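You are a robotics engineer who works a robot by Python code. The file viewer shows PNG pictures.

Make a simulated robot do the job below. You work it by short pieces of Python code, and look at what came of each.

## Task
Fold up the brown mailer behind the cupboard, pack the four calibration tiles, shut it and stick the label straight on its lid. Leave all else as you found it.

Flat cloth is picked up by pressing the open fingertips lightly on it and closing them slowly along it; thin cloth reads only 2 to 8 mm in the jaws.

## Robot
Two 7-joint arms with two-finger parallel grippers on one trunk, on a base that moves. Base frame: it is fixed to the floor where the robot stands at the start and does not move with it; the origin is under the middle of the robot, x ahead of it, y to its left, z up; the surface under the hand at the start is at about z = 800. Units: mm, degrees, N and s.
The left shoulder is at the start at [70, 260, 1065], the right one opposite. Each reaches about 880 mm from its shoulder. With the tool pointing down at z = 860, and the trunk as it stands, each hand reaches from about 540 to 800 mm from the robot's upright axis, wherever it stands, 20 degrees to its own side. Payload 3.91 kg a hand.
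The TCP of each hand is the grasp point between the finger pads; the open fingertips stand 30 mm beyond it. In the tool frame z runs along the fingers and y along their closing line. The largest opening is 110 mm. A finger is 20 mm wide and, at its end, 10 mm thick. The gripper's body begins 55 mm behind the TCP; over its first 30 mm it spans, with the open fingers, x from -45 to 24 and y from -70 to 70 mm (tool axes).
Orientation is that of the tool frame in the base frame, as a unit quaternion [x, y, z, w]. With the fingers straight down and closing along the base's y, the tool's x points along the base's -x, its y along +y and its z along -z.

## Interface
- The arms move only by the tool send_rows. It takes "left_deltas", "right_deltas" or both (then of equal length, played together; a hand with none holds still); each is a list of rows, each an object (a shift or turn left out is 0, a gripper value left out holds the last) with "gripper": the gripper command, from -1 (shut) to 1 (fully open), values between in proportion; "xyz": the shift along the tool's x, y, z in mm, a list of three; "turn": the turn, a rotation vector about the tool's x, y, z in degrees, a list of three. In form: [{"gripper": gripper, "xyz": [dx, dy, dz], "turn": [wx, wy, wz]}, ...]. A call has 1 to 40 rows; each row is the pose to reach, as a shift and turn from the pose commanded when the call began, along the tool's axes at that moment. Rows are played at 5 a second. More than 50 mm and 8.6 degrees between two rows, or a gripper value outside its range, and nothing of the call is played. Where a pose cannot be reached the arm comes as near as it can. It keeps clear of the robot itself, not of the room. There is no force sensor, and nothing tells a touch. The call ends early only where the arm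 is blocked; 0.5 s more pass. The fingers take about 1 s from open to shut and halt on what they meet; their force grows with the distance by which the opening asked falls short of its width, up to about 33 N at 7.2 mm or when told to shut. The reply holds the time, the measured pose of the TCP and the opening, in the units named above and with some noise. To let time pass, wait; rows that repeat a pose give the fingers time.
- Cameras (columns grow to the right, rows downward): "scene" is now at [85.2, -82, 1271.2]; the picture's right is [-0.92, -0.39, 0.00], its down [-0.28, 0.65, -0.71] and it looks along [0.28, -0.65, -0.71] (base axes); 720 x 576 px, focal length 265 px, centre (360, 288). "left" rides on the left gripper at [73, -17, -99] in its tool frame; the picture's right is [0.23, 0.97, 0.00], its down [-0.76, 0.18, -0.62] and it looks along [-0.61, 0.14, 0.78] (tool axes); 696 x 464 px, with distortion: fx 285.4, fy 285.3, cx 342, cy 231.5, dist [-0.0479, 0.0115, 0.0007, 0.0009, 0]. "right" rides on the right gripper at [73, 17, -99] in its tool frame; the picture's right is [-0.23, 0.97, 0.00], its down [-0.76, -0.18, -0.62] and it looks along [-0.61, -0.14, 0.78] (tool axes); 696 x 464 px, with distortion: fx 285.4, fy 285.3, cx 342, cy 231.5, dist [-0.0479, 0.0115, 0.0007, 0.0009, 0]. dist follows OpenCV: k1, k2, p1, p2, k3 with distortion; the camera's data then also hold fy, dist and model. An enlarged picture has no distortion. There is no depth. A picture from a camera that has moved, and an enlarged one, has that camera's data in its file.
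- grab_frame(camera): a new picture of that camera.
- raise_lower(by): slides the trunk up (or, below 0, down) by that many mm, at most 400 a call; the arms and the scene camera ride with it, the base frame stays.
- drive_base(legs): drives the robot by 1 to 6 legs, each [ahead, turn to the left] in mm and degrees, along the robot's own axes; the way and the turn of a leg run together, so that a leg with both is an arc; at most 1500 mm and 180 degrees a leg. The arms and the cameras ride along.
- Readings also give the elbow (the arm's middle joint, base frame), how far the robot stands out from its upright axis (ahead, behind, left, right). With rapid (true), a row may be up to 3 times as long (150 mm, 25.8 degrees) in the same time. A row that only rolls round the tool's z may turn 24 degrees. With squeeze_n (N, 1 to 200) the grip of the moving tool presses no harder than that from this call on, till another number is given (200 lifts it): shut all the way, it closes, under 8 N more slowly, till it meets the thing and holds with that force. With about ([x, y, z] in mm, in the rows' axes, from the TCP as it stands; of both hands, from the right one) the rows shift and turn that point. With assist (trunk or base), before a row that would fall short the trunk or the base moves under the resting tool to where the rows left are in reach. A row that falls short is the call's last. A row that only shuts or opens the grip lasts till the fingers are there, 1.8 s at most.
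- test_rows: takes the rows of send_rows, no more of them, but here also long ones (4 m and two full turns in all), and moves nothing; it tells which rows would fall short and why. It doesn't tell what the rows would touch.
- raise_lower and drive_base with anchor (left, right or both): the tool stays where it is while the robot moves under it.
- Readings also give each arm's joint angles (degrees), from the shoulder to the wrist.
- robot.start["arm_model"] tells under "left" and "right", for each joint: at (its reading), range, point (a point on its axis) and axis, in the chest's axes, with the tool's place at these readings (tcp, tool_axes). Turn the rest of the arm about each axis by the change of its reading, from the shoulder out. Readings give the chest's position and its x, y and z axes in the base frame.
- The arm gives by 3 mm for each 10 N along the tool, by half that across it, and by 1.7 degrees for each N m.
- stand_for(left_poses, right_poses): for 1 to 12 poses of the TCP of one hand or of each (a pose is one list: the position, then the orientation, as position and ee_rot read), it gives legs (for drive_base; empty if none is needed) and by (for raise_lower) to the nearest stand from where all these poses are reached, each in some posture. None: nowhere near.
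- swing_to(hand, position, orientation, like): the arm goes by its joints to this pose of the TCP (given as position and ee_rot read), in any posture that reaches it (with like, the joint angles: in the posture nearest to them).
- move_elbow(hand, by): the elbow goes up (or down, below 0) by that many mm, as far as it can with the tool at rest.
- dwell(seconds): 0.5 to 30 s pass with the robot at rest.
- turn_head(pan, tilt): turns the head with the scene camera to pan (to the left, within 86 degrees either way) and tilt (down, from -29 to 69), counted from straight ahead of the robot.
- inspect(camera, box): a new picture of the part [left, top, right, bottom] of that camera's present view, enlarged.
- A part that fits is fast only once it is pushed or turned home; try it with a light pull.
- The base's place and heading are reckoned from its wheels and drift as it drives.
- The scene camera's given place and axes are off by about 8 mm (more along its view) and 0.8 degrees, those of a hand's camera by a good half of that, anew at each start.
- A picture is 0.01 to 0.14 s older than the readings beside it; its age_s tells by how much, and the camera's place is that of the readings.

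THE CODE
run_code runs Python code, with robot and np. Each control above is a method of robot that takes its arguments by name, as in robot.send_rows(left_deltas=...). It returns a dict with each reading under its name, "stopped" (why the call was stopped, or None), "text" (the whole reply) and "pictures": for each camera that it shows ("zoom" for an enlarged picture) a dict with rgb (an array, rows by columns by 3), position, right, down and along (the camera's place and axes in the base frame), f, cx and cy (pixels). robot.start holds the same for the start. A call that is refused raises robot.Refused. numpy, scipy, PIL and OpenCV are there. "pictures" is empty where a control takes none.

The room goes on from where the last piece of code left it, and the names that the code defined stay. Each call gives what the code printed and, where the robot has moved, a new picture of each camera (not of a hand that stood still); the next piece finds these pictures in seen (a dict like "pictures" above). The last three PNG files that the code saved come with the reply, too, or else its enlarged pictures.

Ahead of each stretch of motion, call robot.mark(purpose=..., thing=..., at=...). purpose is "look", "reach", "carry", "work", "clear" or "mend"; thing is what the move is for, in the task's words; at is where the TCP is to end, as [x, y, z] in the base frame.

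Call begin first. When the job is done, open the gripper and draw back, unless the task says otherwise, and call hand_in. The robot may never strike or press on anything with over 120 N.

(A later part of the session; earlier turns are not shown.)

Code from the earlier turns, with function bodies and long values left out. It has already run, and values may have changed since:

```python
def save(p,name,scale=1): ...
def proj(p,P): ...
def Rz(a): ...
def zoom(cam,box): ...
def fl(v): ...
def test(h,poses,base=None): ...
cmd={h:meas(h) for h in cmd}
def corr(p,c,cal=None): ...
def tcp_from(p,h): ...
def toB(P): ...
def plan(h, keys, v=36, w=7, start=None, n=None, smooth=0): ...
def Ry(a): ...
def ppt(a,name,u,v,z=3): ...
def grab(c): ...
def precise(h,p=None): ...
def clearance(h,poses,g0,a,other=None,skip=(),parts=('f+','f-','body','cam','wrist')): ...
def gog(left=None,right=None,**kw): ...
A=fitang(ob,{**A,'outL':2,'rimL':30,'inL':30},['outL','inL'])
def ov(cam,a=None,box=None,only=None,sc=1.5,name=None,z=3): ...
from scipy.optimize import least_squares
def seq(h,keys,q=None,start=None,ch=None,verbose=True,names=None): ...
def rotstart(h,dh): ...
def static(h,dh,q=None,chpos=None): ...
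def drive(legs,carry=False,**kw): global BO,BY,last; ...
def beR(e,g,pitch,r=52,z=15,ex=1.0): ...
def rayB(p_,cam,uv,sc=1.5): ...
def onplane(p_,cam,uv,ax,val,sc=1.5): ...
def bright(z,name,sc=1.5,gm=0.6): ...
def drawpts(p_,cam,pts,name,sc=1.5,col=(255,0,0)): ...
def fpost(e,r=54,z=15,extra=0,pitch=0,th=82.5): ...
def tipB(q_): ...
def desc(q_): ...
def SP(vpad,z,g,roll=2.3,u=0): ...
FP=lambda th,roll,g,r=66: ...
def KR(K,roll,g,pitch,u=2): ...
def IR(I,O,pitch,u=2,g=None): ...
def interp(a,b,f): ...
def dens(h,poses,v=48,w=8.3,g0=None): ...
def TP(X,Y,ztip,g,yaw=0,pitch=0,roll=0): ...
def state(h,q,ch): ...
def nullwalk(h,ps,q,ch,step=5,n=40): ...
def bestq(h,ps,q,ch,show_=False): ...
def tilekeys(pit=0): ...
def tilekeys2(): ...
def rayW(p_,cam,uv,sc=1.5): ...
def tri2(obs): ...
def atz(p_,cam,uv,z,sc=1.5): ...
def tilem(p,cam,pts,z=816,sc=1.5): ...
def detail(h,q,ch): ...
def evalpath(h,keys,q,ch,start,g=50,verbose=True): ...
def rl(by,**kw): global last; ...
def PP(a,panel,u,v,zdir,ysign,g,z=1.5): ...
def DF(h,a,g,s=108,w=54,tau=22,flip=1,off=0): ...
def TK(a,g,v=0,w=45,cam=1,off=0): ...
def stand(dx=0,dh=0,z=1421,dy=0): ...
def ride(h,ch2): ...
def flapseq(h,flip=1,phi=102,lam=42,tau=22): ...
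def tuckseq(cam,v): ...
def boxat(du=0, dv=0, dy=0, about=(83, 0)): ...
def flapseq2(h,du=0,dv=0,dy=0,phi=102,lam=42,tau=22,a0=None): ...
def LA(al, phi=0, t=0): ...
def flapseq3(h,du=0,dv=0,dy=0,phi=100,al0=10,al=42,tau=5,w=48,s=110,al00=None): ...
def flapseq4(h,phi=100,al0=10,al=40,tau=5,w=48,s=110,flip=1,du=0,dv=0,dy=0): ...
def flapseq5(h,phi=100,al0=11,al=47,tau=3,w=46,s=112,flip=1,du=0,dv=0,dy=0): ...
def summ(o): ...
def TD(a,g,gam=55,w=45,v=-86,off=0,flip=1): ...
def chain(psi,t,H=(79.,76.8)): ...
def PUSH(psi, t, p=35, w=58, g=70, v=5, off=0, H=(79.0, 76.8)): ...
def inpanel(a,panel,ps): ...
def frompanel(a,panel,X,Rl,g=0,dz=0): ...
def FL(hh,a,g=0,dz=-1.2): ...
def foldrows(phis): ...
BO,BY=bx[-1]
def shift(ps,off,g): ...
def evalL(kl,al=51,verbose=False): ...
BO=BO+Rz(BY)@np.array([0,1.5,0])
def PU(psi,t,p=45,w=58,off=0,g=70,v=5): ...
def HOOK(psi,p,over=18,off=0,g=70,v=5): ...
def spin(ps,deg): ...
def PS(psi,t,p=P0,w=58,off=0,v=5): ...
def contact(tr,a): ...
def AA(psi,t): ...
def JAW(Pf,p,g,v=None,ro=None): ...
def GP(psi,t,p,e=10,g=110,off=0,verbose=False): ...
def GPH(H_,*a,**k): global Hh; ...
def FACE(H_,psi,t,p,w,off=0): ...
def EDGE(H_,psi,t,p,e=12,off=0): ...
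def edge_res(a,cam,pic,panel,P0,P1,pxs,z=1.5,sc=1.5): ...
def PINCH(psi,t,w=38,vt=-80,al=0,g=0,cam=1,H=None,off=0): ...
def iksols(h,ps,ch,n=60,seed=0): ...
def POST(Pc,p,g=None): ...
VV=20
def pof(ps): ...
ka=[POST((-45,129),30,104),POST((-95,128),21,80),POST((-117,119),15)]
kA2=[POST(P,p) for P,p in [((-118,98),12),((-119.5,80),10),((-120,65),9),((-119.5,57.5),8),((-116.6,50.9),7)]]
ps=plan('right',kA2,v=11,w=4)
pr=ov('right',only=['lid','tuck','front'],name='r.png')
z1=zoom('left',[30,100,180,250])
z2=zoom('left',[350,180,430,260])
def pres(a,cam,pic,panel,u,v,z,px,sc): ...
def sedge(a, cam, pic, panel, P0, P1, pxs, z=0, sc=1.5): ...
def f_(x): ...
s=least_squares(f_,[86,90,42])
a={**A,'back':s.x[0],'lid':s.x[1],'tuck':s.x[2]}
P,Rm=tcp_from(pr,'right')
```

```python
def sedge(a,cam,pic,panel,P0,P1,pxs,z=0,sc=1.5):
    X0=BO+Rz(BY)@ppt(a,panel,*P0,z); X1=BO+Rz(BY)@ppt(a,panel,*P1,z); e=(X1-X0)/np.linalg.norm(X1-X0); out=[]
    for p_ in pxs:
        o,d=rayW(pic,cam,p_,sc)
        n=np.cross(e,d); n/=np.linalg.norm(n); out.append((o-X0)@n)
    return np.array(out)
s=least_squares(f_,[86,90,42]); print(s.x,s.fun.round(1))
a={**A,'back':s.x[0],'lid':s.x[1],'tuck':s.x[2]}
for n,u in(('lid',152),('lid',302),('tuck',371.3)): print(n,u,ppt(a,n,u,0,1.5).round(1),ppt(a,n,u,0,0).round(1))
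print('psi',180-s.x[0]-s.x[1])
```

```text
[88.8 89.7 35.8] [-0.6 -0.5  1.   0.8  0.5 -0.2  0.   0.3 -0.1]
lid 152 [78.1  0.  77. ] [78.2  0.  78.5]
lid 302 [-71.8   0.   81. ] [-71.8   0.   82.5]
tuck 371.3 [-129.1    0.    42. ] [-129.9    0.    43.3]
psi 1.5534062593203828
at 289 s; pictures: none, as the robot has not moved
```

```python
A.update(back=s.x[0],lid=s.x[1],tuck=s.x[2])
def solveE(E,H):
    E=np.array(E,float);H=np.array(H,float);D=E-H;L=np.linalg.norm(D)
    t=np.degrees(np.arccos(np.clip((L*L-150**2-69.3**2)/(2*150*69.3),-1,1)))
    psi=np.degrees(np.arctan2(D[1],-D[0]))+np.degrees(np.arcsin(69.3*np.sin(np.radians(t))/L))
    return psi,t
def wallclr(psi,t,H):
    C,d,n=chain(psi,t,H); W=np.array([-76.2,76.8]); w=np.clip((W-C)@d,0,69.3); return np.linalg.norm(W-(C+w*d))*np.sign(-(W-C)@n if w<69.3 else 1)-3
Es=[(-126,39),(-122,42),(-116,47),(-110,53),(-103,63),(-95,75),(-86,87),(-76,96),(-62,100),(-48,101)]
for E in Es:
    o=[]
    for Hu in(78,81,84):
        psi,t=solveE(E,(Hu,77)); o.append((round(psi,1),round(t),round(wallclr(psi,t,(Hu,77)),1)))
    print(E,np.array(o).tolist(),'line',round(np.degrees(np.arctan2(77-E[1],81-E[0])),1))
def PV(P,p,v,g=None):
    global VV
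    VV=v; return POST(P,p,g)
kS=[PV((-124,45),6,38),PV((-127,40),6,52),PV((-127,33),6,60),PV((-125,27),6,60)]
def EP(E,p,e=12,v=60):
    y=np.array([np.cos(np.radians(p)),np.sin(np.radians(p))]); return PV(np.array(E)+np.array([-1.,0])+e*np.array([y[1],-y[0]])-np.array([0,1.]),p,v)
kE=[EP(E,p) for E,p in zip(Es[1:],[6,6,6,6,6,6,7,8,10])]
o=seq('right',kS+kE)
print(test('right',dens('right',kS+kE)))
clearance('right',[kE[-1]],62,AA(38,120),other=(cmd['left'],0))
```

```text
(-126, 39) [[2.0, 41.0, -1.4], [0.5, 35.0, -5.8], [-1.3, 29.0, -10.9]] line 10.4
(-122, 42) [[4.8, 48.0, 3.0], [3.6, 43.0, -0.5], [2.2, 38.0, -4.3]] line 9.8
(-116, 47) [[8.5, 57.0, 7.3], [7.5, 53.0, 4.8], [6.5, 49.0, 2.1]] line 8.7
(-110, 53) [[12.2, 66.0, 9.9], [11.4, 62.0, 8.0], [10.5, 58.0, 6.1]] line 7.2
(-103, 63) [[17.1, 74.0, 12.0], [16.5, 71.0, 10.9], [15.7, 68.0, 9.6]] line 4.4
(-95, 75) [[22.7, 83.0, 12.4], [22.1, 80.0, 11.9], [21.5, 77.0, 11.4]] line 0.7
(-86, 87) [[28.4, 91.0, 11.1], [27.9, 88.0, 11.1], [27.3, 85.0, 11.1]] line -3.4
(-76, 96) [[33.2, 99.0, 16.2], [32.7, 96.0, 16.2], [32.2, 94.0, 16.2]] line -6.9
(-62, 100) [[36.6, 110.0, 24.2], [36.3, 108.0, 24.2], [35.9, 105.0, 24.2]] line -9.1
(-48, 101) [[38.2, 121.0, 34.2], [38.0, 119.0, 34.2], [37.8, 117.0, 34.2]] line -10.5
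r 0 [48, 3, -79, 66, -61, -36, 34] e 0.0 wall 94 back 401 cup 700 board 200 table 112 trunk 56
r 1 [47, 1, -79, 64, -60, -36, 34] e 0.1 wall 108 back 404 cup 686 board 186 table 107 trunk 51
r 2 [47, 0, -80, 62, -58, -36, 33] e 0.0 wall 120 back 404 cup 678 board 178 table 100 trunk 47
r 3 [47, -1, -81, 60, -57, -35, 31] e 0.0 wall 126 back 402 cup 678 board 178 table 94 trunk 46
r 4 [47, -1, -80, 60, -57, -35, 31] e 0.0 wall 128 back 399 cup 678 board 178 table 95 trunk 46
r 5 [48, -1, -80, 59, -58, -35, 31] e 0.0 wall 129 back 393 cup 679 board 178 table 99 trunk 46
r 6 [48, -2, -80, 58, -59, -34, 31] e 0.0 wall 131 back 387 cup 679 board 178 table 104 trunk 47
r 7 [49, -2, -79, 58, -60, -34, 32] e 0.0 wall 132 back 380 cup 680 board 178 table 112 trunk 48
r 8 [51, -2, -78, 58, -62, -34, 33] e 0.1 wall 132 back 372 cup 680 board 179 table 123 trunk 49
r 9 [52, -3, -77, 58, -64, -33, 33] e 0.1 wall 133 back 363 cup 681 board 179 table 135 trunk 51
r 10 [53, -3, -77, 57, -64, -33, 33] e 0.0 wall 134 back 355 cup 681 board 179 table 145 trunk 53
r 11 [54, -4, -77, 55, -62, -32, 31] e 0.1 wall 136 back 343 cup 682 board 179 table 150 trunk 54
r 12 [55, -4, -78, 53, -59, -32, 29] e 0.0 wall 140 back 332 cup 683 board 179 table 149 trunk 54
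every row is in reach
right {'f+': (41, 'front', 0), 'hand': (62, 'body', 0), 'f-': (3, 'tuck', 0), 'body': (6, 'tuck', 0), 'table': (148, 'body', 0), 'cam': (67, 'tuck', 0), 'wrist': (69, 'tuck', 0)}
at 289 s; pictures: scene
```

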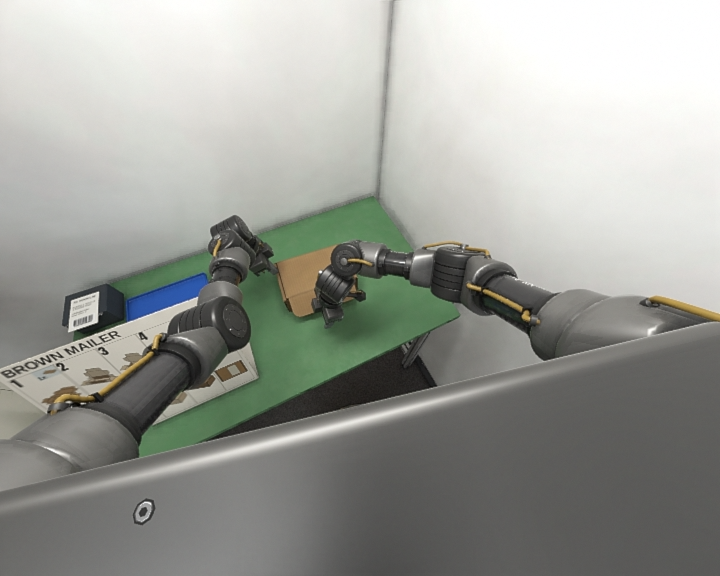

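```python
robot.mark(purpose='work',thing='tuck of the mailer lid',at=fl(kS[-1][0]))
ps=plan('right',kS,v=10,w=4)
gog(right=ps)
precise('right')
psi,t=solveE((-126,39),(78,77))
A.update(back=88.8,lid=180-88.8-psi,tuck=t)
pl=ov('left',box=[30,100,180,250],only=['lid','tuck','front','rim','outL','back'],name='l.png'); pr=ov('right',only=['lid','tuck','front'],name='r.png')
```

```text
left: P[ 565.9 -372.2  904.6] box[ 40.  129.5 104.6] err[ 1.5  0.4 14. ] rot[-0.7 -0.8 -0.1] open 0.1 q[42, -10, 13, 41, 8, -79, -92] elbowT[ 341. -142. 1167.]
right: P[ 344.1 -388.4  854.6] box[-169.2   54.2   54.6] err[-0.4  0.4  2.7] rot[ 0.2 -0.1  0.1] open 61.5 q[46, -1, -80, 60, -57, -36, 32] elbowT[ 248. -557. 1165.]
t 290.8 chest [-93.3, -244.8, 1422.8] base [-87.7, -244.1, -24.8] stopped None
["right joints allow a turn about the tool's z of: [150.0, -250.0]"]
right true-cmd (box) [-1.29, 0.99, 1.01] rot [-0.01, -0.14, 0.14] box [-170.1   54.7   52.9]
at 291 s; pictures: scene, right, l.png, r.png
```

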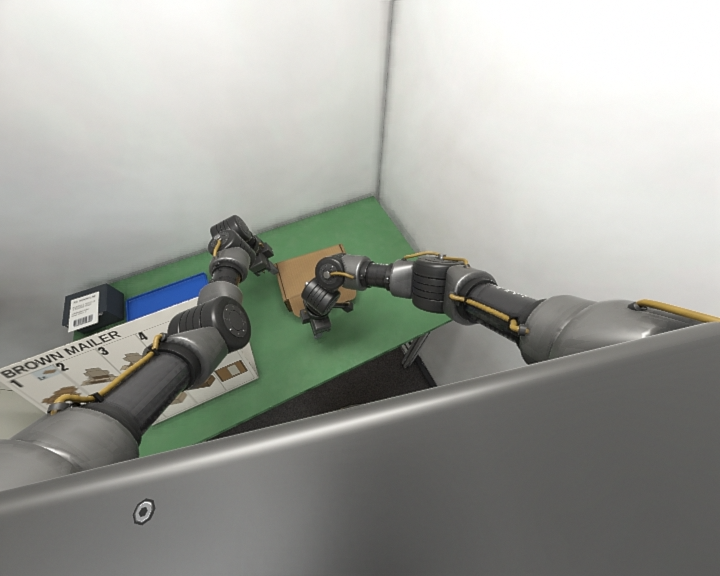

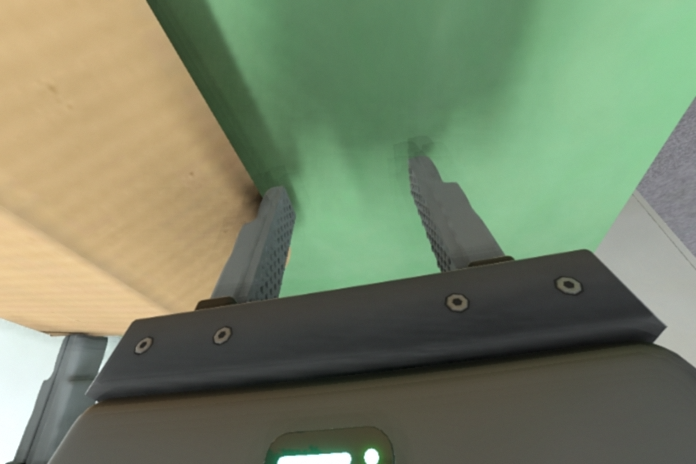

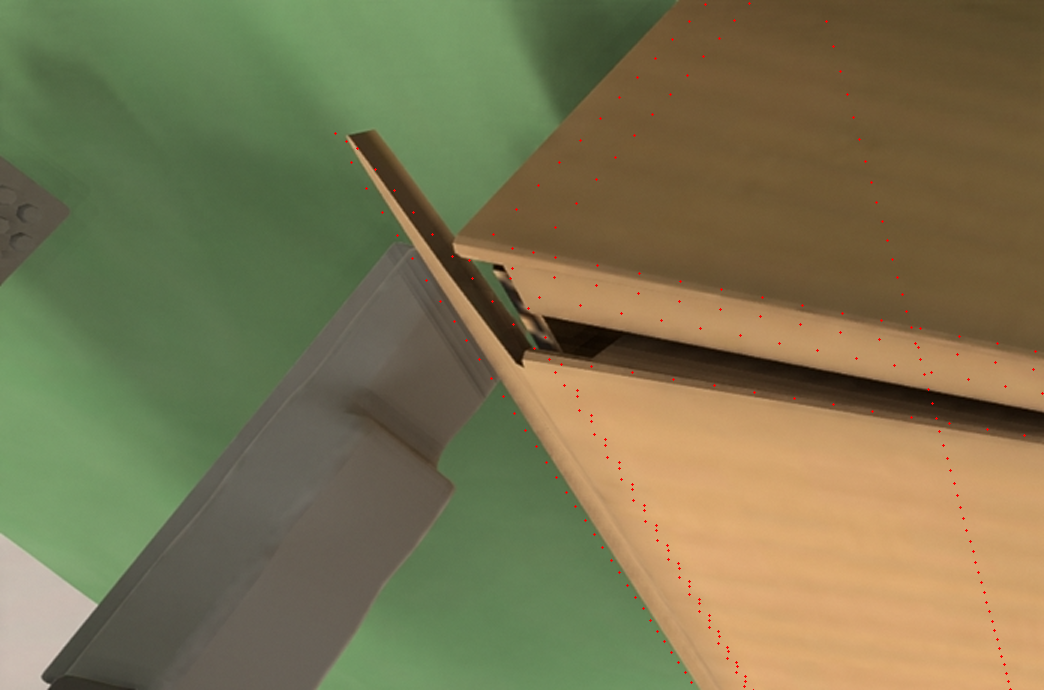

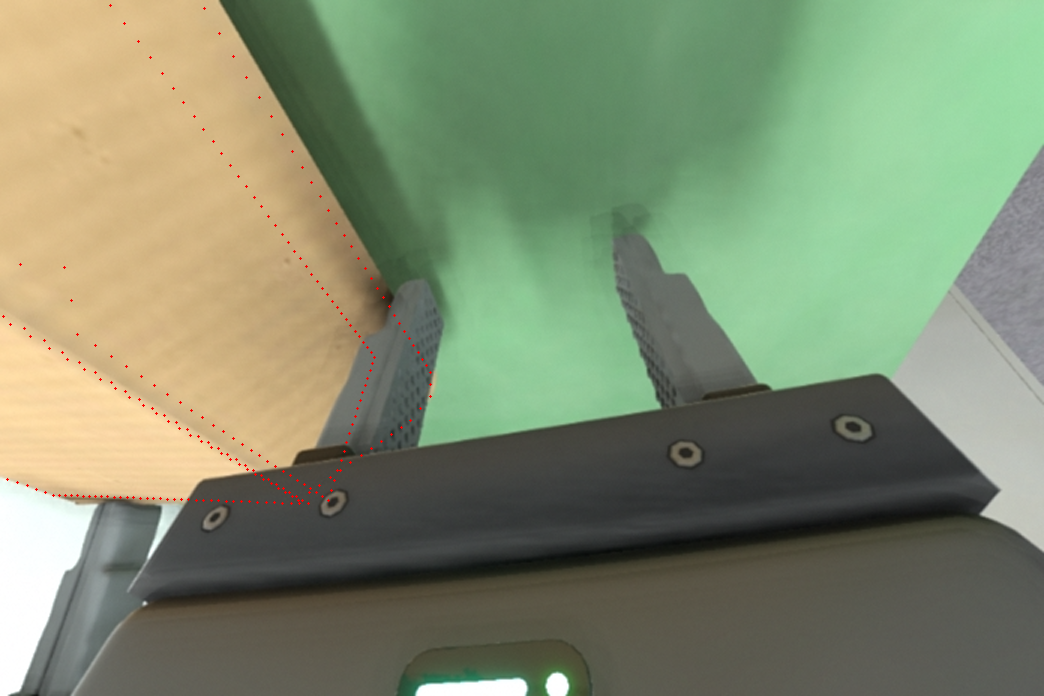

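```python
robot.mark(purpose='work',thing='tuck of the mailer lid',at=fl(kE[3][0]))
ps=plan('right',kE[:4],v=7,w=4)
gog(right=ps)
precise('right')
psi,t=solveE(Es[4],(81,77))
A.update(back=86.6,lid=180-86.6-psi,tuck=t)
pl=ov('left',only=['lid','tuck','front','rim','outL','back'],name='l.png'); pr=ov('right',only=['lid','tuck','front'],name='r.png')
```

```text
left: P[ 566.  -372.   904.6] box[ 40.1 129.8 104.6] err[ 1.5  0.6 14. ] rot[-0.7 -0.8 -0.1] open 0.1 q[42, -10, 13, 41, 8, -79, -92] elbowT[ 341. -142. 1167.]
right: P[ 363.9 -392.9  876.7] box[-148.9   55.2   76.7] err[-2.4  1.4  1.7] rot[0.3 0.1 0.2] open 61.4 q[49, -2, -78, 59, -61, -34, 32] elbowT[ 260. -552. 1180.]
t 292.1 chest [-93.2, -244.7, 1422.8] base [-87.7, -244.1, -24.8] stopped None
["right joints allow a turn about the tool's z of: [160.0, -250.0]"]
right true-cmd (box) [-1.69, 1.31, 0.13] rot [0.14, 0.21, 0.24] box [-148.3   55.1   75.1]
at 292 s; pictures: scene, right, l.png, r.png
```

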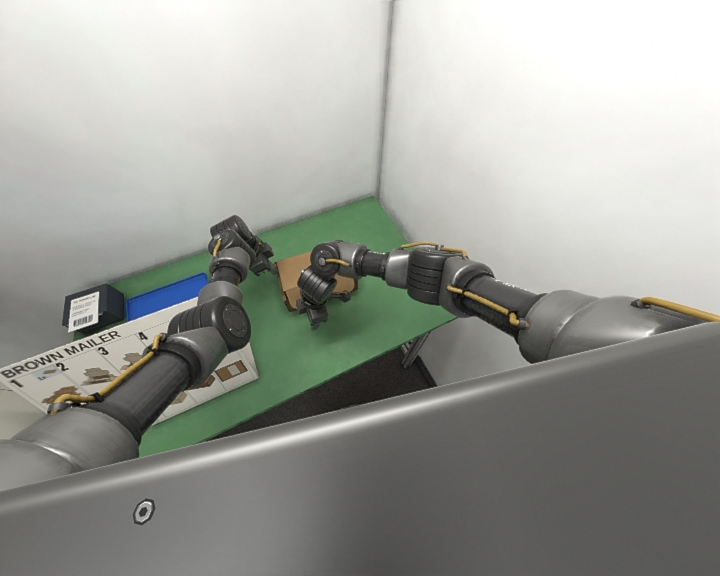

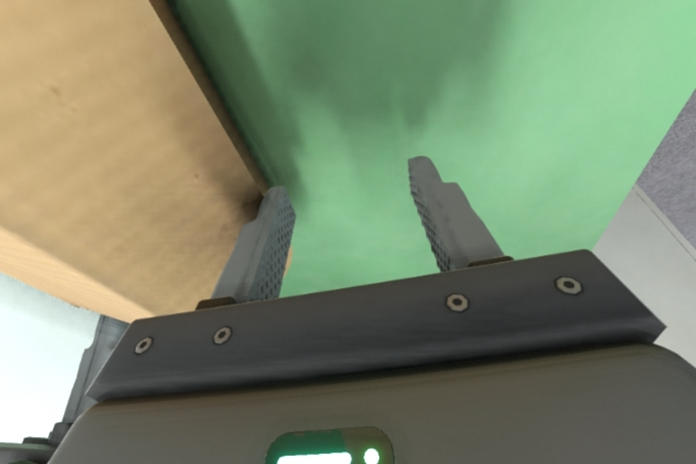

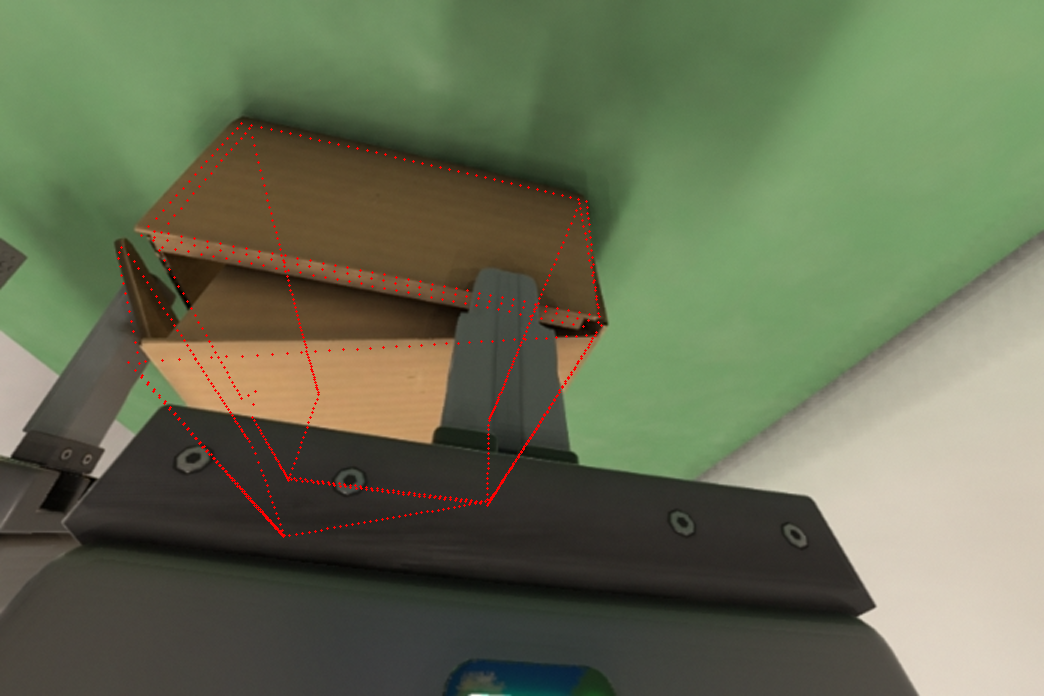

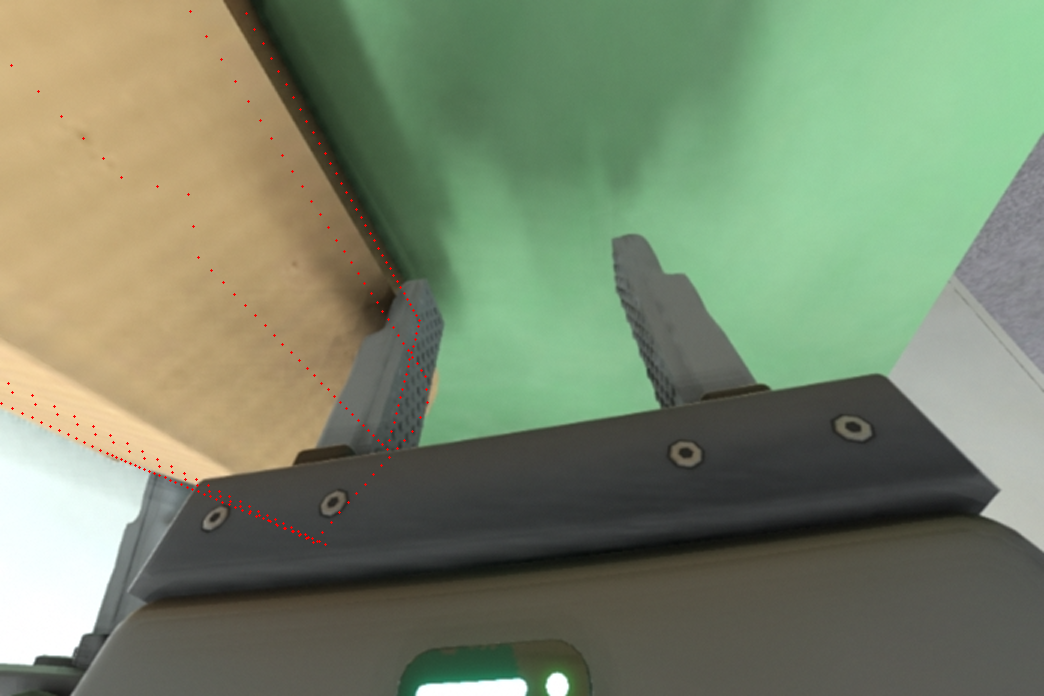

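```python
z1=zoom('left',[40,130,160,270]); save(z1,'z1.png',1.2)
z3=zoom('right',[220,150,320,230]); save(z3,'z3.png',1.2)
z2=zoom('left',[350,180,430,260]); save(z2,'z2.png',1.2)
```

```text
at 292 s; pictures: z1.png, z3.png, z2.png
```

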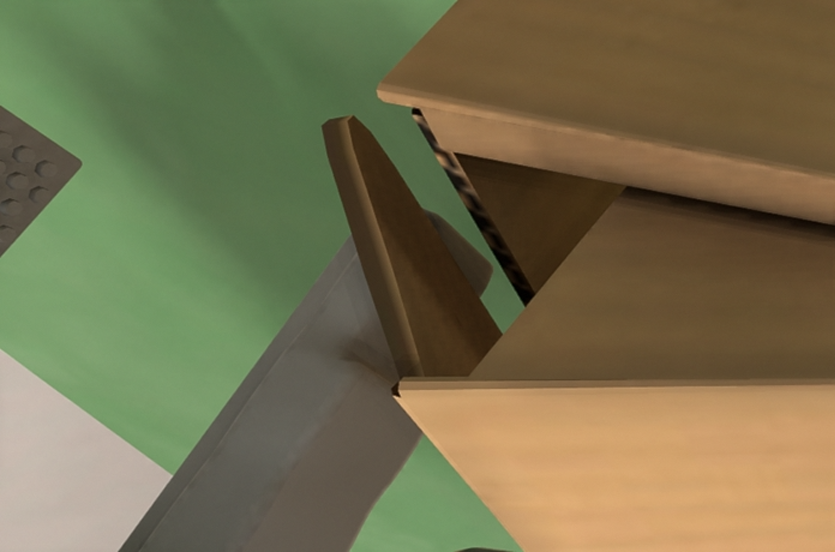

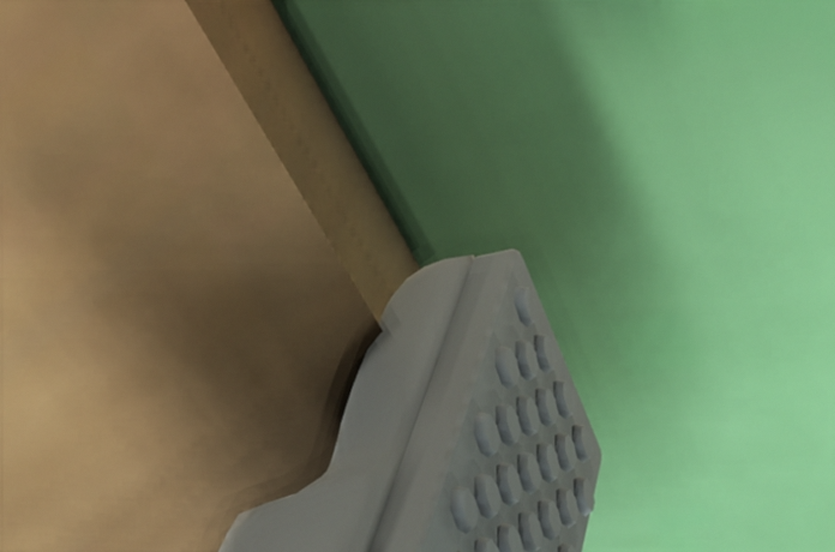

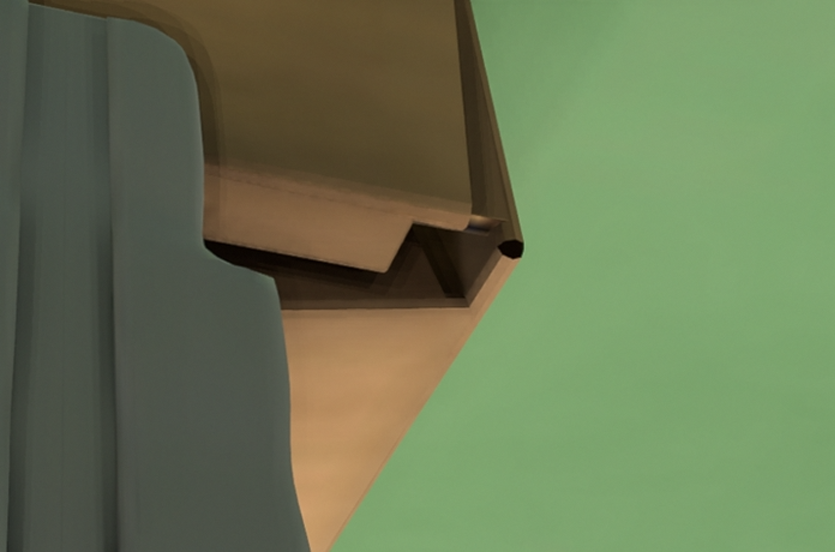

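```python
def f_(x):
    a={**A,'back':x[0],'lid':x[1],'tuck':x[2]}
    return np.r_[pres(a,'left',z1,'lid',302,110.5,0,(400,390),1.2),pres(a,'left',z2,'lid',152,110.5,0,(468,307),1.2)*0.5,
      sedge(a,'right',z3,'tuck',(371.3,-88),(371.3,88),[(185,0),(378,320)],sc=1.2),
      sedge(a,'left',z1,'tuck',(302,105.3),(354,105.3),[(398,375),(330,160)],sc=1.2)]
s=least_squares(f_,[86,80,62]); print(s.x,s.fun.round(1))
a={**A,'back':s.x[0],'lid':s.x[1],'tuck':s.x[2]}
for n,u in(('lid',152),('lid',302),('tuck',371.3)): print(n,u,ppt(a,n,u,0,1.5).round(1),ppt(a,n,u,0,0).round(1))
print('psi',180-s.x[0]-s.x[1])
P,Rm=tcp_from(pr,'right')
for x in(-10,10): print('corner',toB(P+Rm@np.array([x,-41,30])).round(1))
def onfinger(pic,px,sc=1.2,yface=-41):
    o,d=rayW(pic,'right',px,sc); o=Rm.T@(o-P); d=Rm.T@d; k=(10-o[0])/d[0]; return (o+k*d).round(1)
for px in [(381,325),(470,257),(515,250),(330,470),(240,513)]: print(px,onfinger(z3,px))
```

```text
[85.1 81.9 65.9] [-0.1  0.9  1.2  0.9 -0.7 -0.6 -0.1  0.6]
lid 152 [83.   0.  76.7] [83.3  0.  78.2]
lid 302 [-63.2   0.  110.4] [-62.9   0.  111.9]
tuck 371.3 [-105.     0.    55.1] [-106.2    0.    56. ]
psi 12.981635945199713
corner [-104.8   71.3   52.1]
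corner [-104.3   51.8   48. ]
(381, 325) [ 10.  -40.   20.5]
(470, 257) [ 10.  -34.7  28.1]
(515, 250) [ 10.  -31.1  27.7]
(330, 470) [ 10.  -39.4   2.3]
(240, 513) [ 10.  -44.7  -0.6]
at 292 s; pictures: none, as the robot has not moved
```

```python
A.update(back=s.x[0],lid=s.x[1],tuck=s.x[2])
def EP(E,p,e=10,v=60):
    return PV(np.array(E,float)+np.array([1.4,2.7])+e*np.array([np.sin(np.radians(p)),-np.cos(np.radians(p))]),p,v)
kE=[EP((-99,58),13,9),EP((-94,68),17,9),EP((-89,80),17,9)]
print(test('right',dens('right',kE)))
robot.mark(purpose='work',thing='tuck of the mailer lid',at=fl(kE[-1][0]))
ps=plan('right',kE,v=9,w=4)
gog(right=ps)
precise('right')
psi,t=solveE((-89,80),(83,76.7))
A.update(back=85.1,lid=180-85.1-psi,tuck=t); print(psi,t)
pl=ov('left',only=['lid','tuck','front','rim','outL','back'],name='l.png'); z3=zoom('right',[220,150,320,230]); save(z3,'z3.png',1.2)
```

```text
every row is in reach
left: P[ 566.1 -371.9  904.6] box[ 40.1 129.9 104.6] err[ 1.6  0.7 14. ] rot[-0.7 -0.8 -0.1] open 0.1 q[42, -10, 13, 41, 8, -80, -92] elbowT[ 339. -139. 1164.]
right: P[ 378.6 -397.1  890.2] box[-133.7   55.1   90.2] err[-0.9  1.3  0. ] rot[ 0.1  0.3 -0.1] open 61.6 q[49, 2, -83, 70, -51, -42, 32] elbowT[ 255. -580. 1180.]
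t 293.4 chest [-93.2, -244.8, 1422.5] base [-87.6, -244.1, -24.8] stopped None
["right joints allow a turn about the tool's z of: [150.0, -250.0]"]
right true-cmd (box) [-3.13, 0.62, -0.54] rot [-0.05, 0.11, -0.05] box [-135.9   54.4   89.6]
24.700860602262857 83.66943404796295
at 293 s; pictures: scene, right, l.png, z3.png
```

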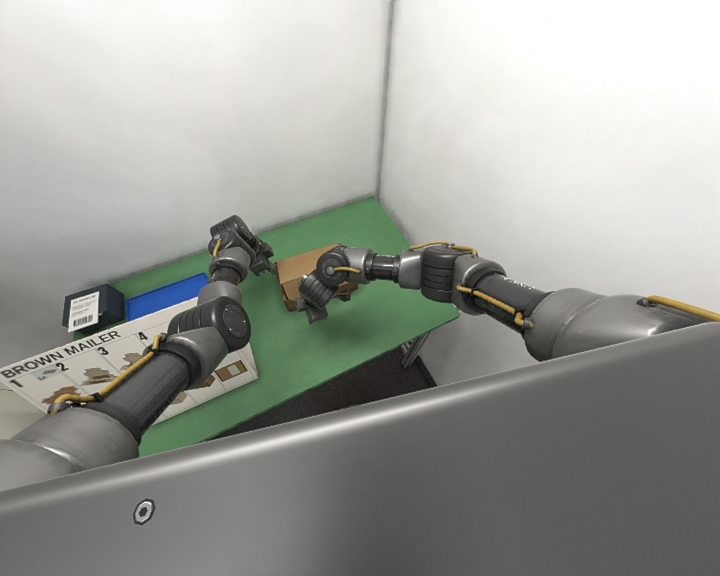

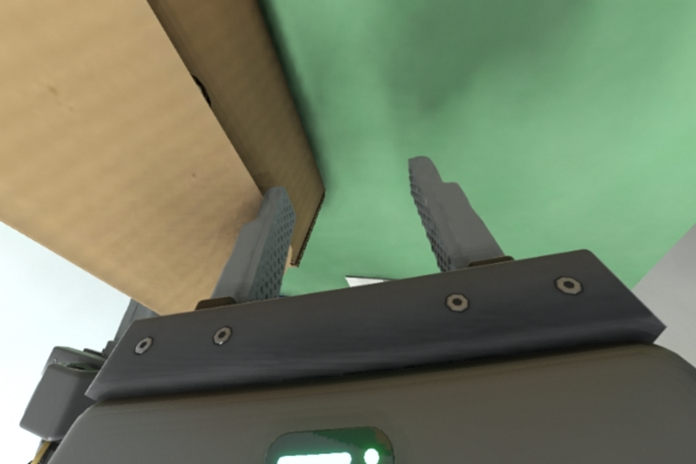

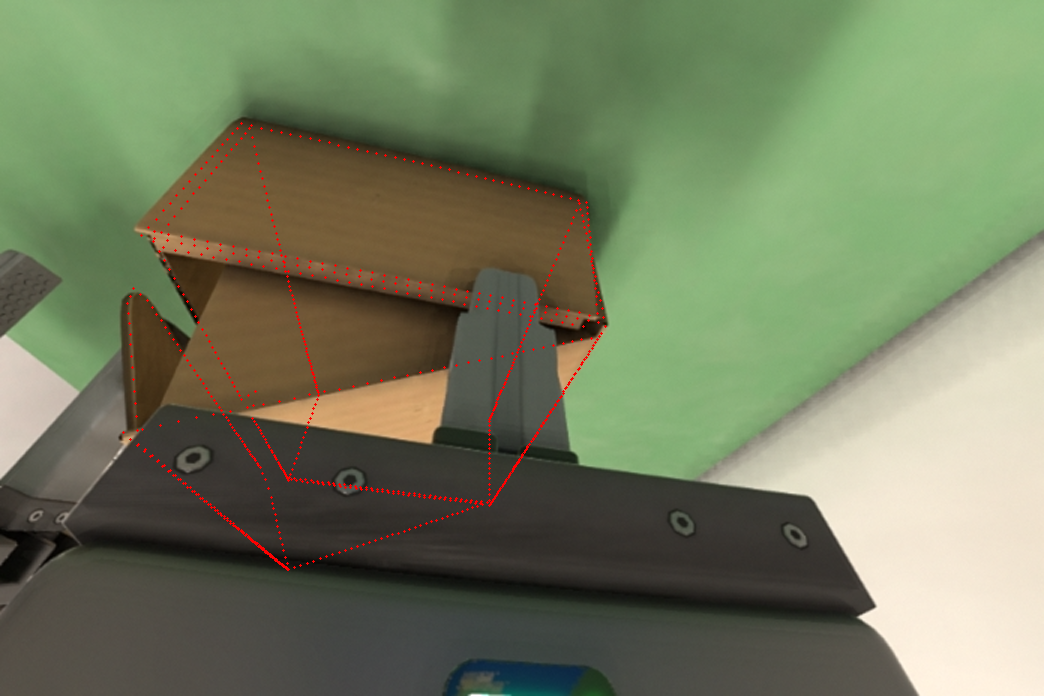

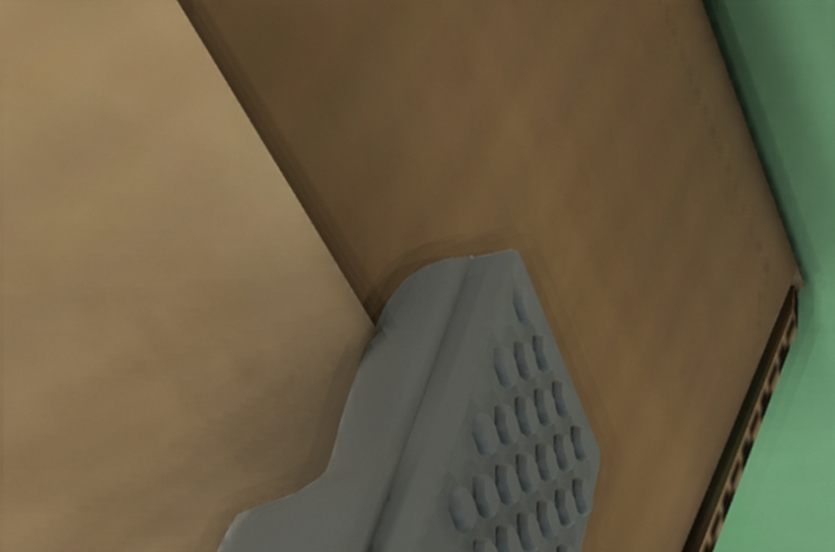

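```python
pr=grab('right'); P,Rm=tcp_from(pr,'right'); save(pr,'r.png',1.5)
def ontool(pic,px,sc,axis,val):
    o,d=rayW(pic,'right',px,sc); o=Rm.T@(o-P); d=Rm.T@d; k=(val-o[axis])/d[axis]; return (o+k*d).round(1)
for px in [(365,337),(315,447),(295,455),(292,465)]: print('finger',px,ontool(pr,px,1.5,0,10))
for px in [(200,482),(132,592),(880,375),(998,490)]: print('rail',px,ontool(pr,px,1.5,2,-55),ontool(pr,px,1.5,0,24))
pl=grab('left'); save(pl,'l.png',1.5)
```

```text
finger (365, 337) [ 10.  -44.8  -0.8]
finger (315, 447) [ 10.  -45.1 -40.5]
finger (295, 455) [ 10.  -49.4 -41.9]
finger (292, 465) [ 10.  -48.9 -44.6]
rail (200, 482) [ 20.9 -56.6 -55. ] [ 24.  -52.2 -57.8]
rail (132, 592) [ -16.8 -107.5  -55. ] [ 24.  -51.7 -75.5]
rail (880, 375) [ 20.8  55.2 -55. ] [ 24.   52.6 -57.8]
rail (998, 490) [-16.7  86.8 -55. ] [ 24.   52.8 -75.4]
at 293 s; pictures: r.png, l.png
```

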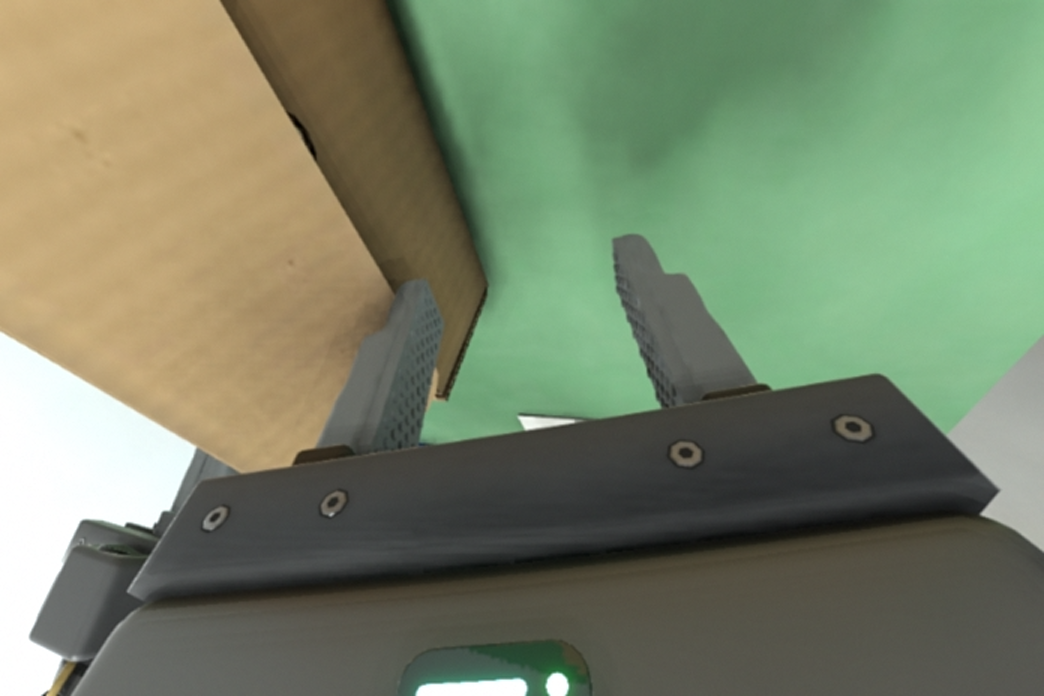

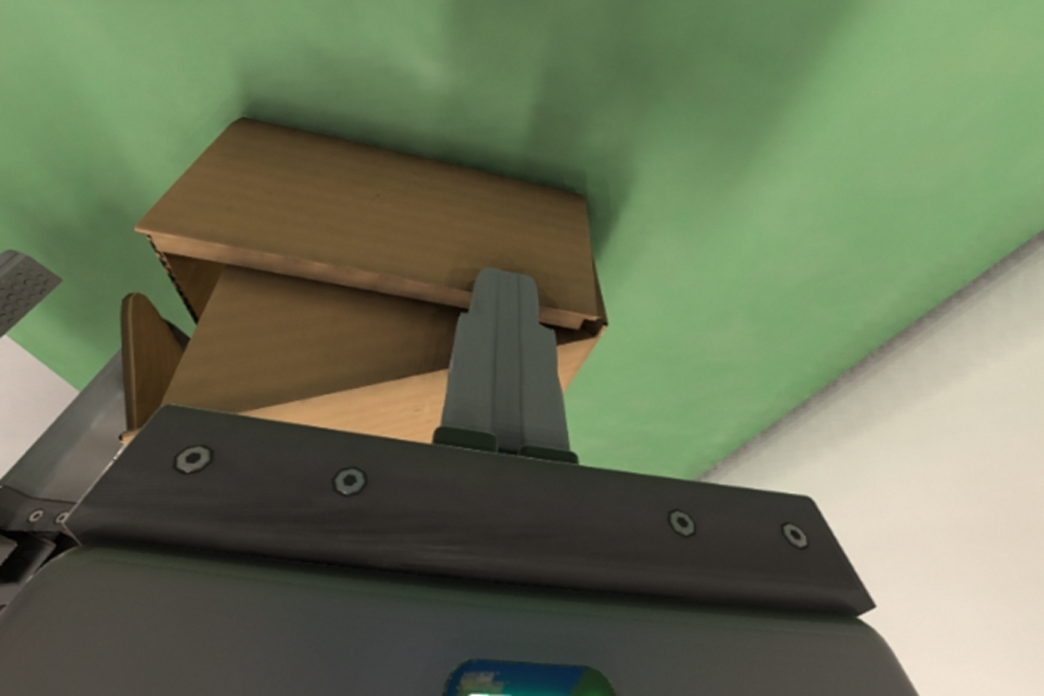

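```python
def EP(E,p,e=8,v=60,g=62):
    return PV(np.array(E,float)+np.array([1.4,2.7])+e*np.array([np.sin(np.radians(p)),-np.cos(np.radians(p))]),p,v,g)
kE=[EP((-84,90),16,9),EP((-77,95.5),14,9),EP((-67,94),9,9),EP((-58,90),5,9)]
# jaws narrow only by half here; the rear finger keeps its path
kE=[EP((-84,90),16,9,g=62),EP((-77,95.5),14,9,g=56),EP((-67,94),9,9,g=42),EP((-58,90),5,9,g=28)]
def planP(keys,n):
    # keys: (Pc,p,v,g); rows interpolated in these terms so that the rear finger's path is exact
    K=np.array([[*k[0],k[1],k[2],k[3]] for k in keys],float)
    L=np.r_[0,np.cumsum([max(np.linalg.norm((b-a)[[0,1,3]]),abs(b[2]-a[2])*2.5) for a,b in zip(K,K[1:])])]
    out=[]
    for s_ in np.linspace(0,L[-1],n+1)[1:]:
        x=[np.interp(s_,L,K[:,j]) for j in range(5)]; out.append(PV(x[:2],x[2],x[3],x[4]))
    return out
def Pc_(E,p,e=9): return np.array(E,float)+np.array([1.4,2.7])+e*np.array([np.sin(np.radians(p)),-np.cos(np.radians(p))])
keys=[(Pc_((-89,80),17),17,60,62),(Pc_((-84,90),16),16,60,62),(Pc_((-77,95.5),14),14,60,54),(Pc_((-67,94),9),9,60,38),(Pc_((-58,90),5),5,60,24)]
ps=planP(keys,6)
for p_ in ps: print(desc(p_))
print(test('right',ps))
clearance('right',[ps[-1]],24,AA(33,110),other=(cmd['left'],0))
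robot.mark(purpose='work',thing='tuck of the mailer lid',at=fl(ps[-1][0]))
gog(right=ps)
precise('right')
psi,t=solveE((-60,90),(83,76.7))
A.update(back=85.1,lid=180-85.1-psi,tuck=t); print(psi,t)
pl=ov('left',only=['lid','tuck','front','rim','outL','back'],name='l.png'); pr=ov('right',only=['lid','tuck','front'],name='r.png')
```

```text
tipc [-121.2   60.    68.9] z [ 0.3  0.2 -0.9] y [-1.   0.  -0.3] g 62.0 f+ [-151.    60.    60.1] f- [-91.5  60.   77.6]
tipc [-116.    60.    75.5] z [ 0.3  0.2 -0.9] y [-1.   0.  -0.3] g 59.224167553281504 f+ [-144.6   60.    67.7] f- [-87.4  60.   83.3]
tipc [-107.5   60.    80.9] z [ 0.2  0.2 -0.9] y [-1.   0.  -0.2] g 52.20030575178187 f+ [-132.9   60.    74.8] f- [-82.1  60.   87. ]
tipc [-98.3  60.   82.5] z [ 0.2  0.2 -1. ] y [-1.   0.  -0.2] g 43.20020383452124 f+ [-119.5   60.    78.5] f- [-77.   60.   86.5]
tipc [-88.4  60.   82.9] z [ 0.1  0.2 -1. ] y [-1.   0.  -0.1] g 33.8438614720038 f+ [-105.1   60.    80.6] f- [-71.6  60.   85.2]
tipc [-77.7  60.   81.8] z [ 0.1  0.2 -1. ] y [-1.   0.  -0.1] g 24.0 f+ [-89.7  60.   80.8] f- [-65.8  60.   82.9]
every row is in reach
right {'f+': (13, 'front', 0), 'hand': (57, 'body', 0), 'f-': (0, 'tuck', 0), 'body': (5, 'lid', 0), 'table': (154, 'body', 0), 'cam': (44, 'tuck', 0), 'wrist': (60, 'tuck', 0)}
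left: P[ 566.2 -371.8  904.7] box[ 40.2 130.  104.7] err[ 1.7  0.8 14.1] rot[-0.8 -0.8 -0.1] open 0.1 q[42, -10, 13, 41, 8, -80, -92] elbowT[ 339. -139. 1164.]
right: P[ 429.7 -410.   912.1] box[-81.   56.5 112.1] err[-0.7  2.7  1.1] rot[ 0.5 -0.  -0. ] open 23.6 q[58, -9, -77, 40, -62, -24, 25] elbowT[ 299. -510. 1228.]
t 295.1 chest [-93.0, -244.4, 1422.5] base [-87.7, -244.1, -24.8] stopped None
["right joints allow a turn about the tool's z of: [180.0, -250.0]"]
right true-cmd (box) [0.0, 1.78, 0.96] rot [0.47, -0.06, -0.07] box [-80.3  55.5 112. ]
32.50558340204675 108.73217052494047
at 295 s; pictures: scene, right, l.png, r.png
```

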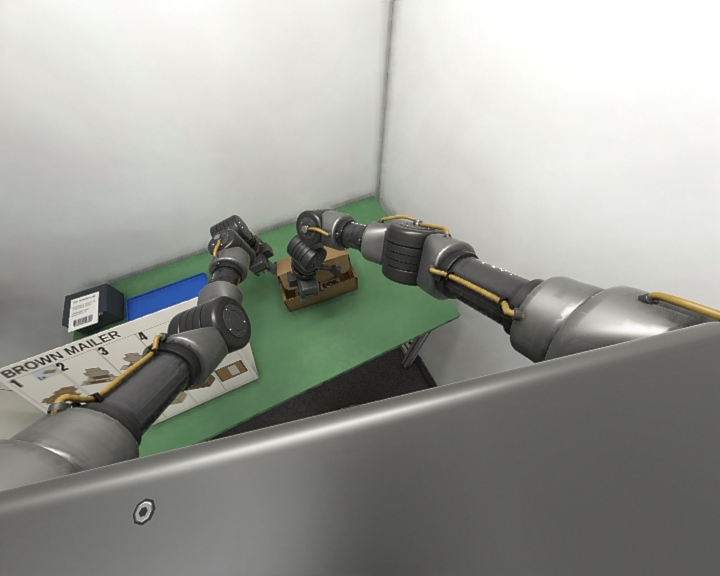

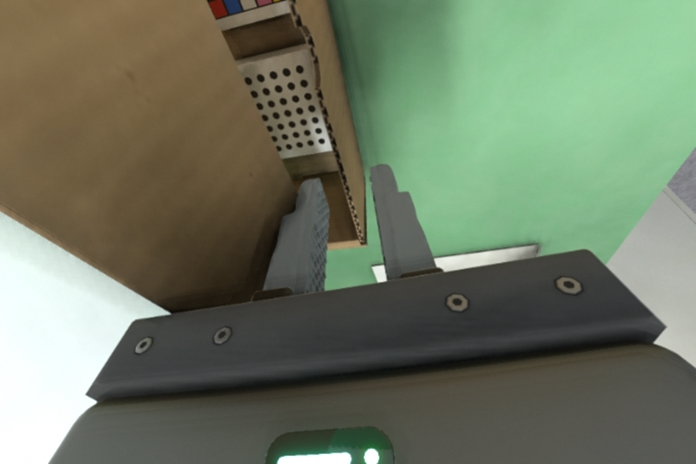

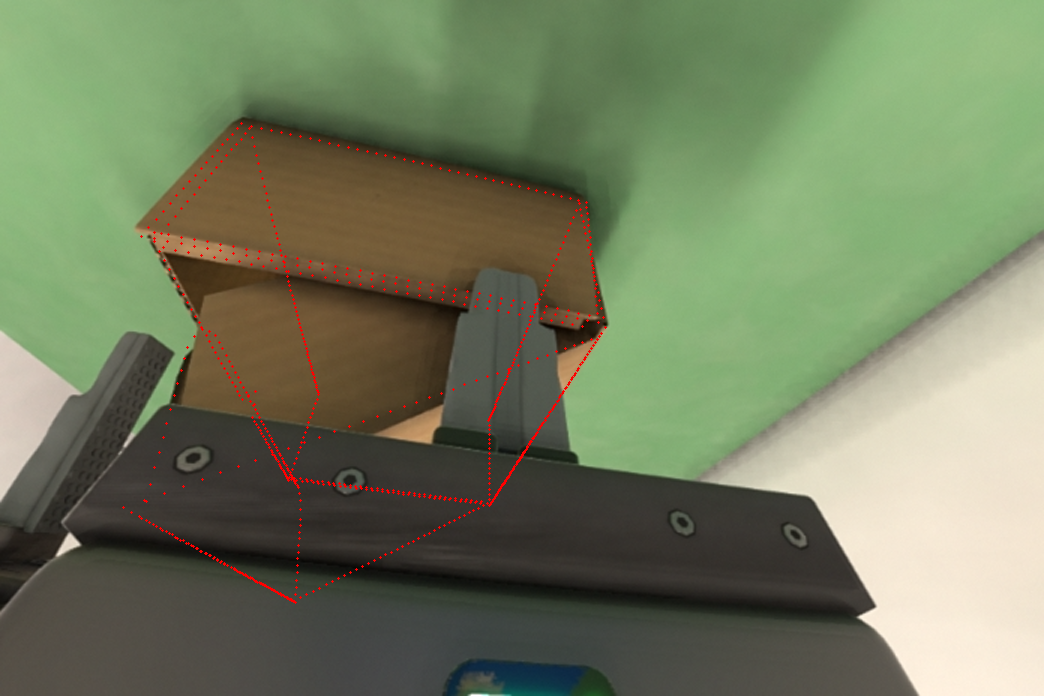

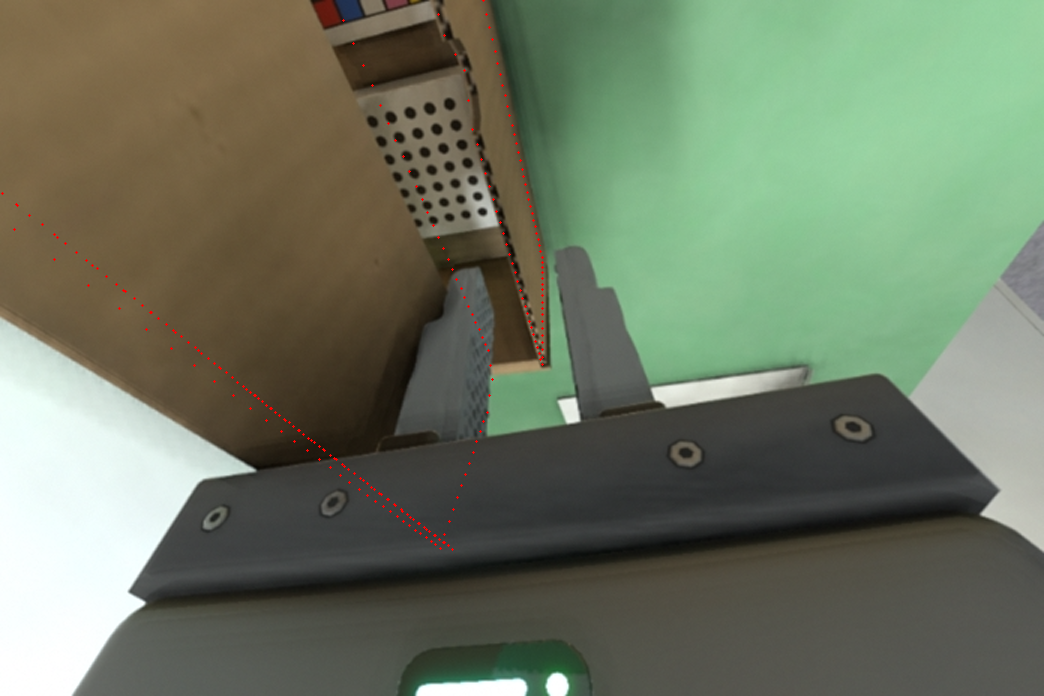

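```python
P,Rm=tcp_from(pr,'right')
def f_(x):
    a={**A,'back':x[0],'lid':x[1],'tuck':x[2]}
    return np.r_[sedge(a,'right',pr,'tuck',(371.3,-88),(371.3,88),[(310,0),(372,125),(445,283)]),
      sedge(a,'right',pr,'tuck',(302,-88),(302,88),[(0,321),(130,393),(255,465)],z=0),
      sedge(a,'left',pl,'lid',(152,110.5),(302,110.5),[(385,432),(440,407),(560,352)],z=0),(x[0]-85.1)*1.]
s=least_squares(f_,[85,60,110]); print(s.x,s.fun.round(1))
a={**A,'back':s.x[0],'lid':s.x[1],'tuck':s.x[2]}
for n,u in(('lid',152),('lid',302),('tuck',371.3)): print(n,u,ppt(a,n,u,0,1.5).round(1),ppt(a,n,u,0,0).round(1))
print('psi',180-s.x[0]-s.x[1])
for v in (20,40,60): print('C in tool',(Rm.T@(BO+Rz(BY)@ppt(a,'lid',302,v,1.5)-P)).round(1),'E',(Rm.T@(BO+Rz(BY)@ppt(a,'tuck',371.3,v,0)-P)).round(1))
for x in(-10,10): print('corner',toB(P+Rm@np.array([x,-21,30])).round(1),'pad',toB(P+Rm@np.array([x,-12,30])).round(1),'front pad',toB(P+Rm@np.array([x,12,30])).round(1))
print('front top',sedge(a,'right',pr,'front',(-151.8,11),(-151.8,118),[(492,200),(520,290),(541,360)],z=1.5))
```

```text
[ 87.   57.2 113.1] [-0.4  0.3  0.1 -0.9 -0.3  0.1 -0.8 -1.1 -1.8  1.9]
lid 152 [80.5  0.  76.9] [81.4  0.  78.1]
lid 302 [-41.1   0.  164.7] [-40.2   0.  166. ]
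tuck 371.3 [-56.4   0.   97.2] [-57.9   0.   97.5]
psi 35.847994681362096
C in tool [ 24.  -43.8 -55.6] E [ 38.2 -21.1   8.4]
C in tool [  4.5 -43.7 -51.2] E [ 18.7 -21.1  12.7]
C in tool [-15.  -43.7 -46.9] E [ -0.8 -21.1  17. ]
corner [-56.9  71.7  86.8] pad [-65.9  71.8  86. ] front pad [-89.8  71.8  83.9]
corner [-56.6  52.2  82.5] pad [-65.6  52.2  81.7] front pad [-89.5  52.3  79.6]
front top [-1.8 -1.4 -1.3]
at 295 s; pictures: none, as the robot has not moved
```

```python
keys=[(Pc_((-58,90),5),5,60,24),((-56,65),7,60,24),((-55.5,43.5),10,60,24)]
ps=planP(keys,5)
robot.mark(purpose='work',thing='tuck of the mailer lid',at=fl(ps[-1][0]))
gog(right=ps)
precise('right')
A.update(back=85.5,lid=180-85.5-18.5,tuck=113)
pl=ov('left',only=['lid','tuck','front','rim','outL','back'],name='l.png'); pr=ov('right',only=['lid','tuck','front'],name='r.png')
```

```text
left: P[ 566.2 -371.8  904.7] box[ 40.2 130.  104.7] err[ 1.7  0.8 14.1] rot[-0.7 -1.   0.1] open 0.1 q[42, -10, 13, 41, 8, -79, -92] elbowT[ 339. -139. 1164.]
right: P[ 427.7 -410.5  870.3] box[-82.8  55.4  70.3] err[-0.5  1.7  1.7] rot[-0.1 -0.4  0.1] open 23.8 q[53, -8, -81, 40, -51, -26, 21] elbowT[ 281. -515. 1206.]
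t 296.6 chest [-93.2, -244.7, 1422.5] base [-87.6, -244.1, -24.8] stopped None
["right joints allow a turn about the tool's z of: [150.0, -240.0]"]
right true-cmd (box) [-0.15, 2.21, 2.71] rot [-0.23, -0.4, 0.02] box [-82.4  56.   71.3]
at 297 s; pictures: scene, right, l.png, r.png
```

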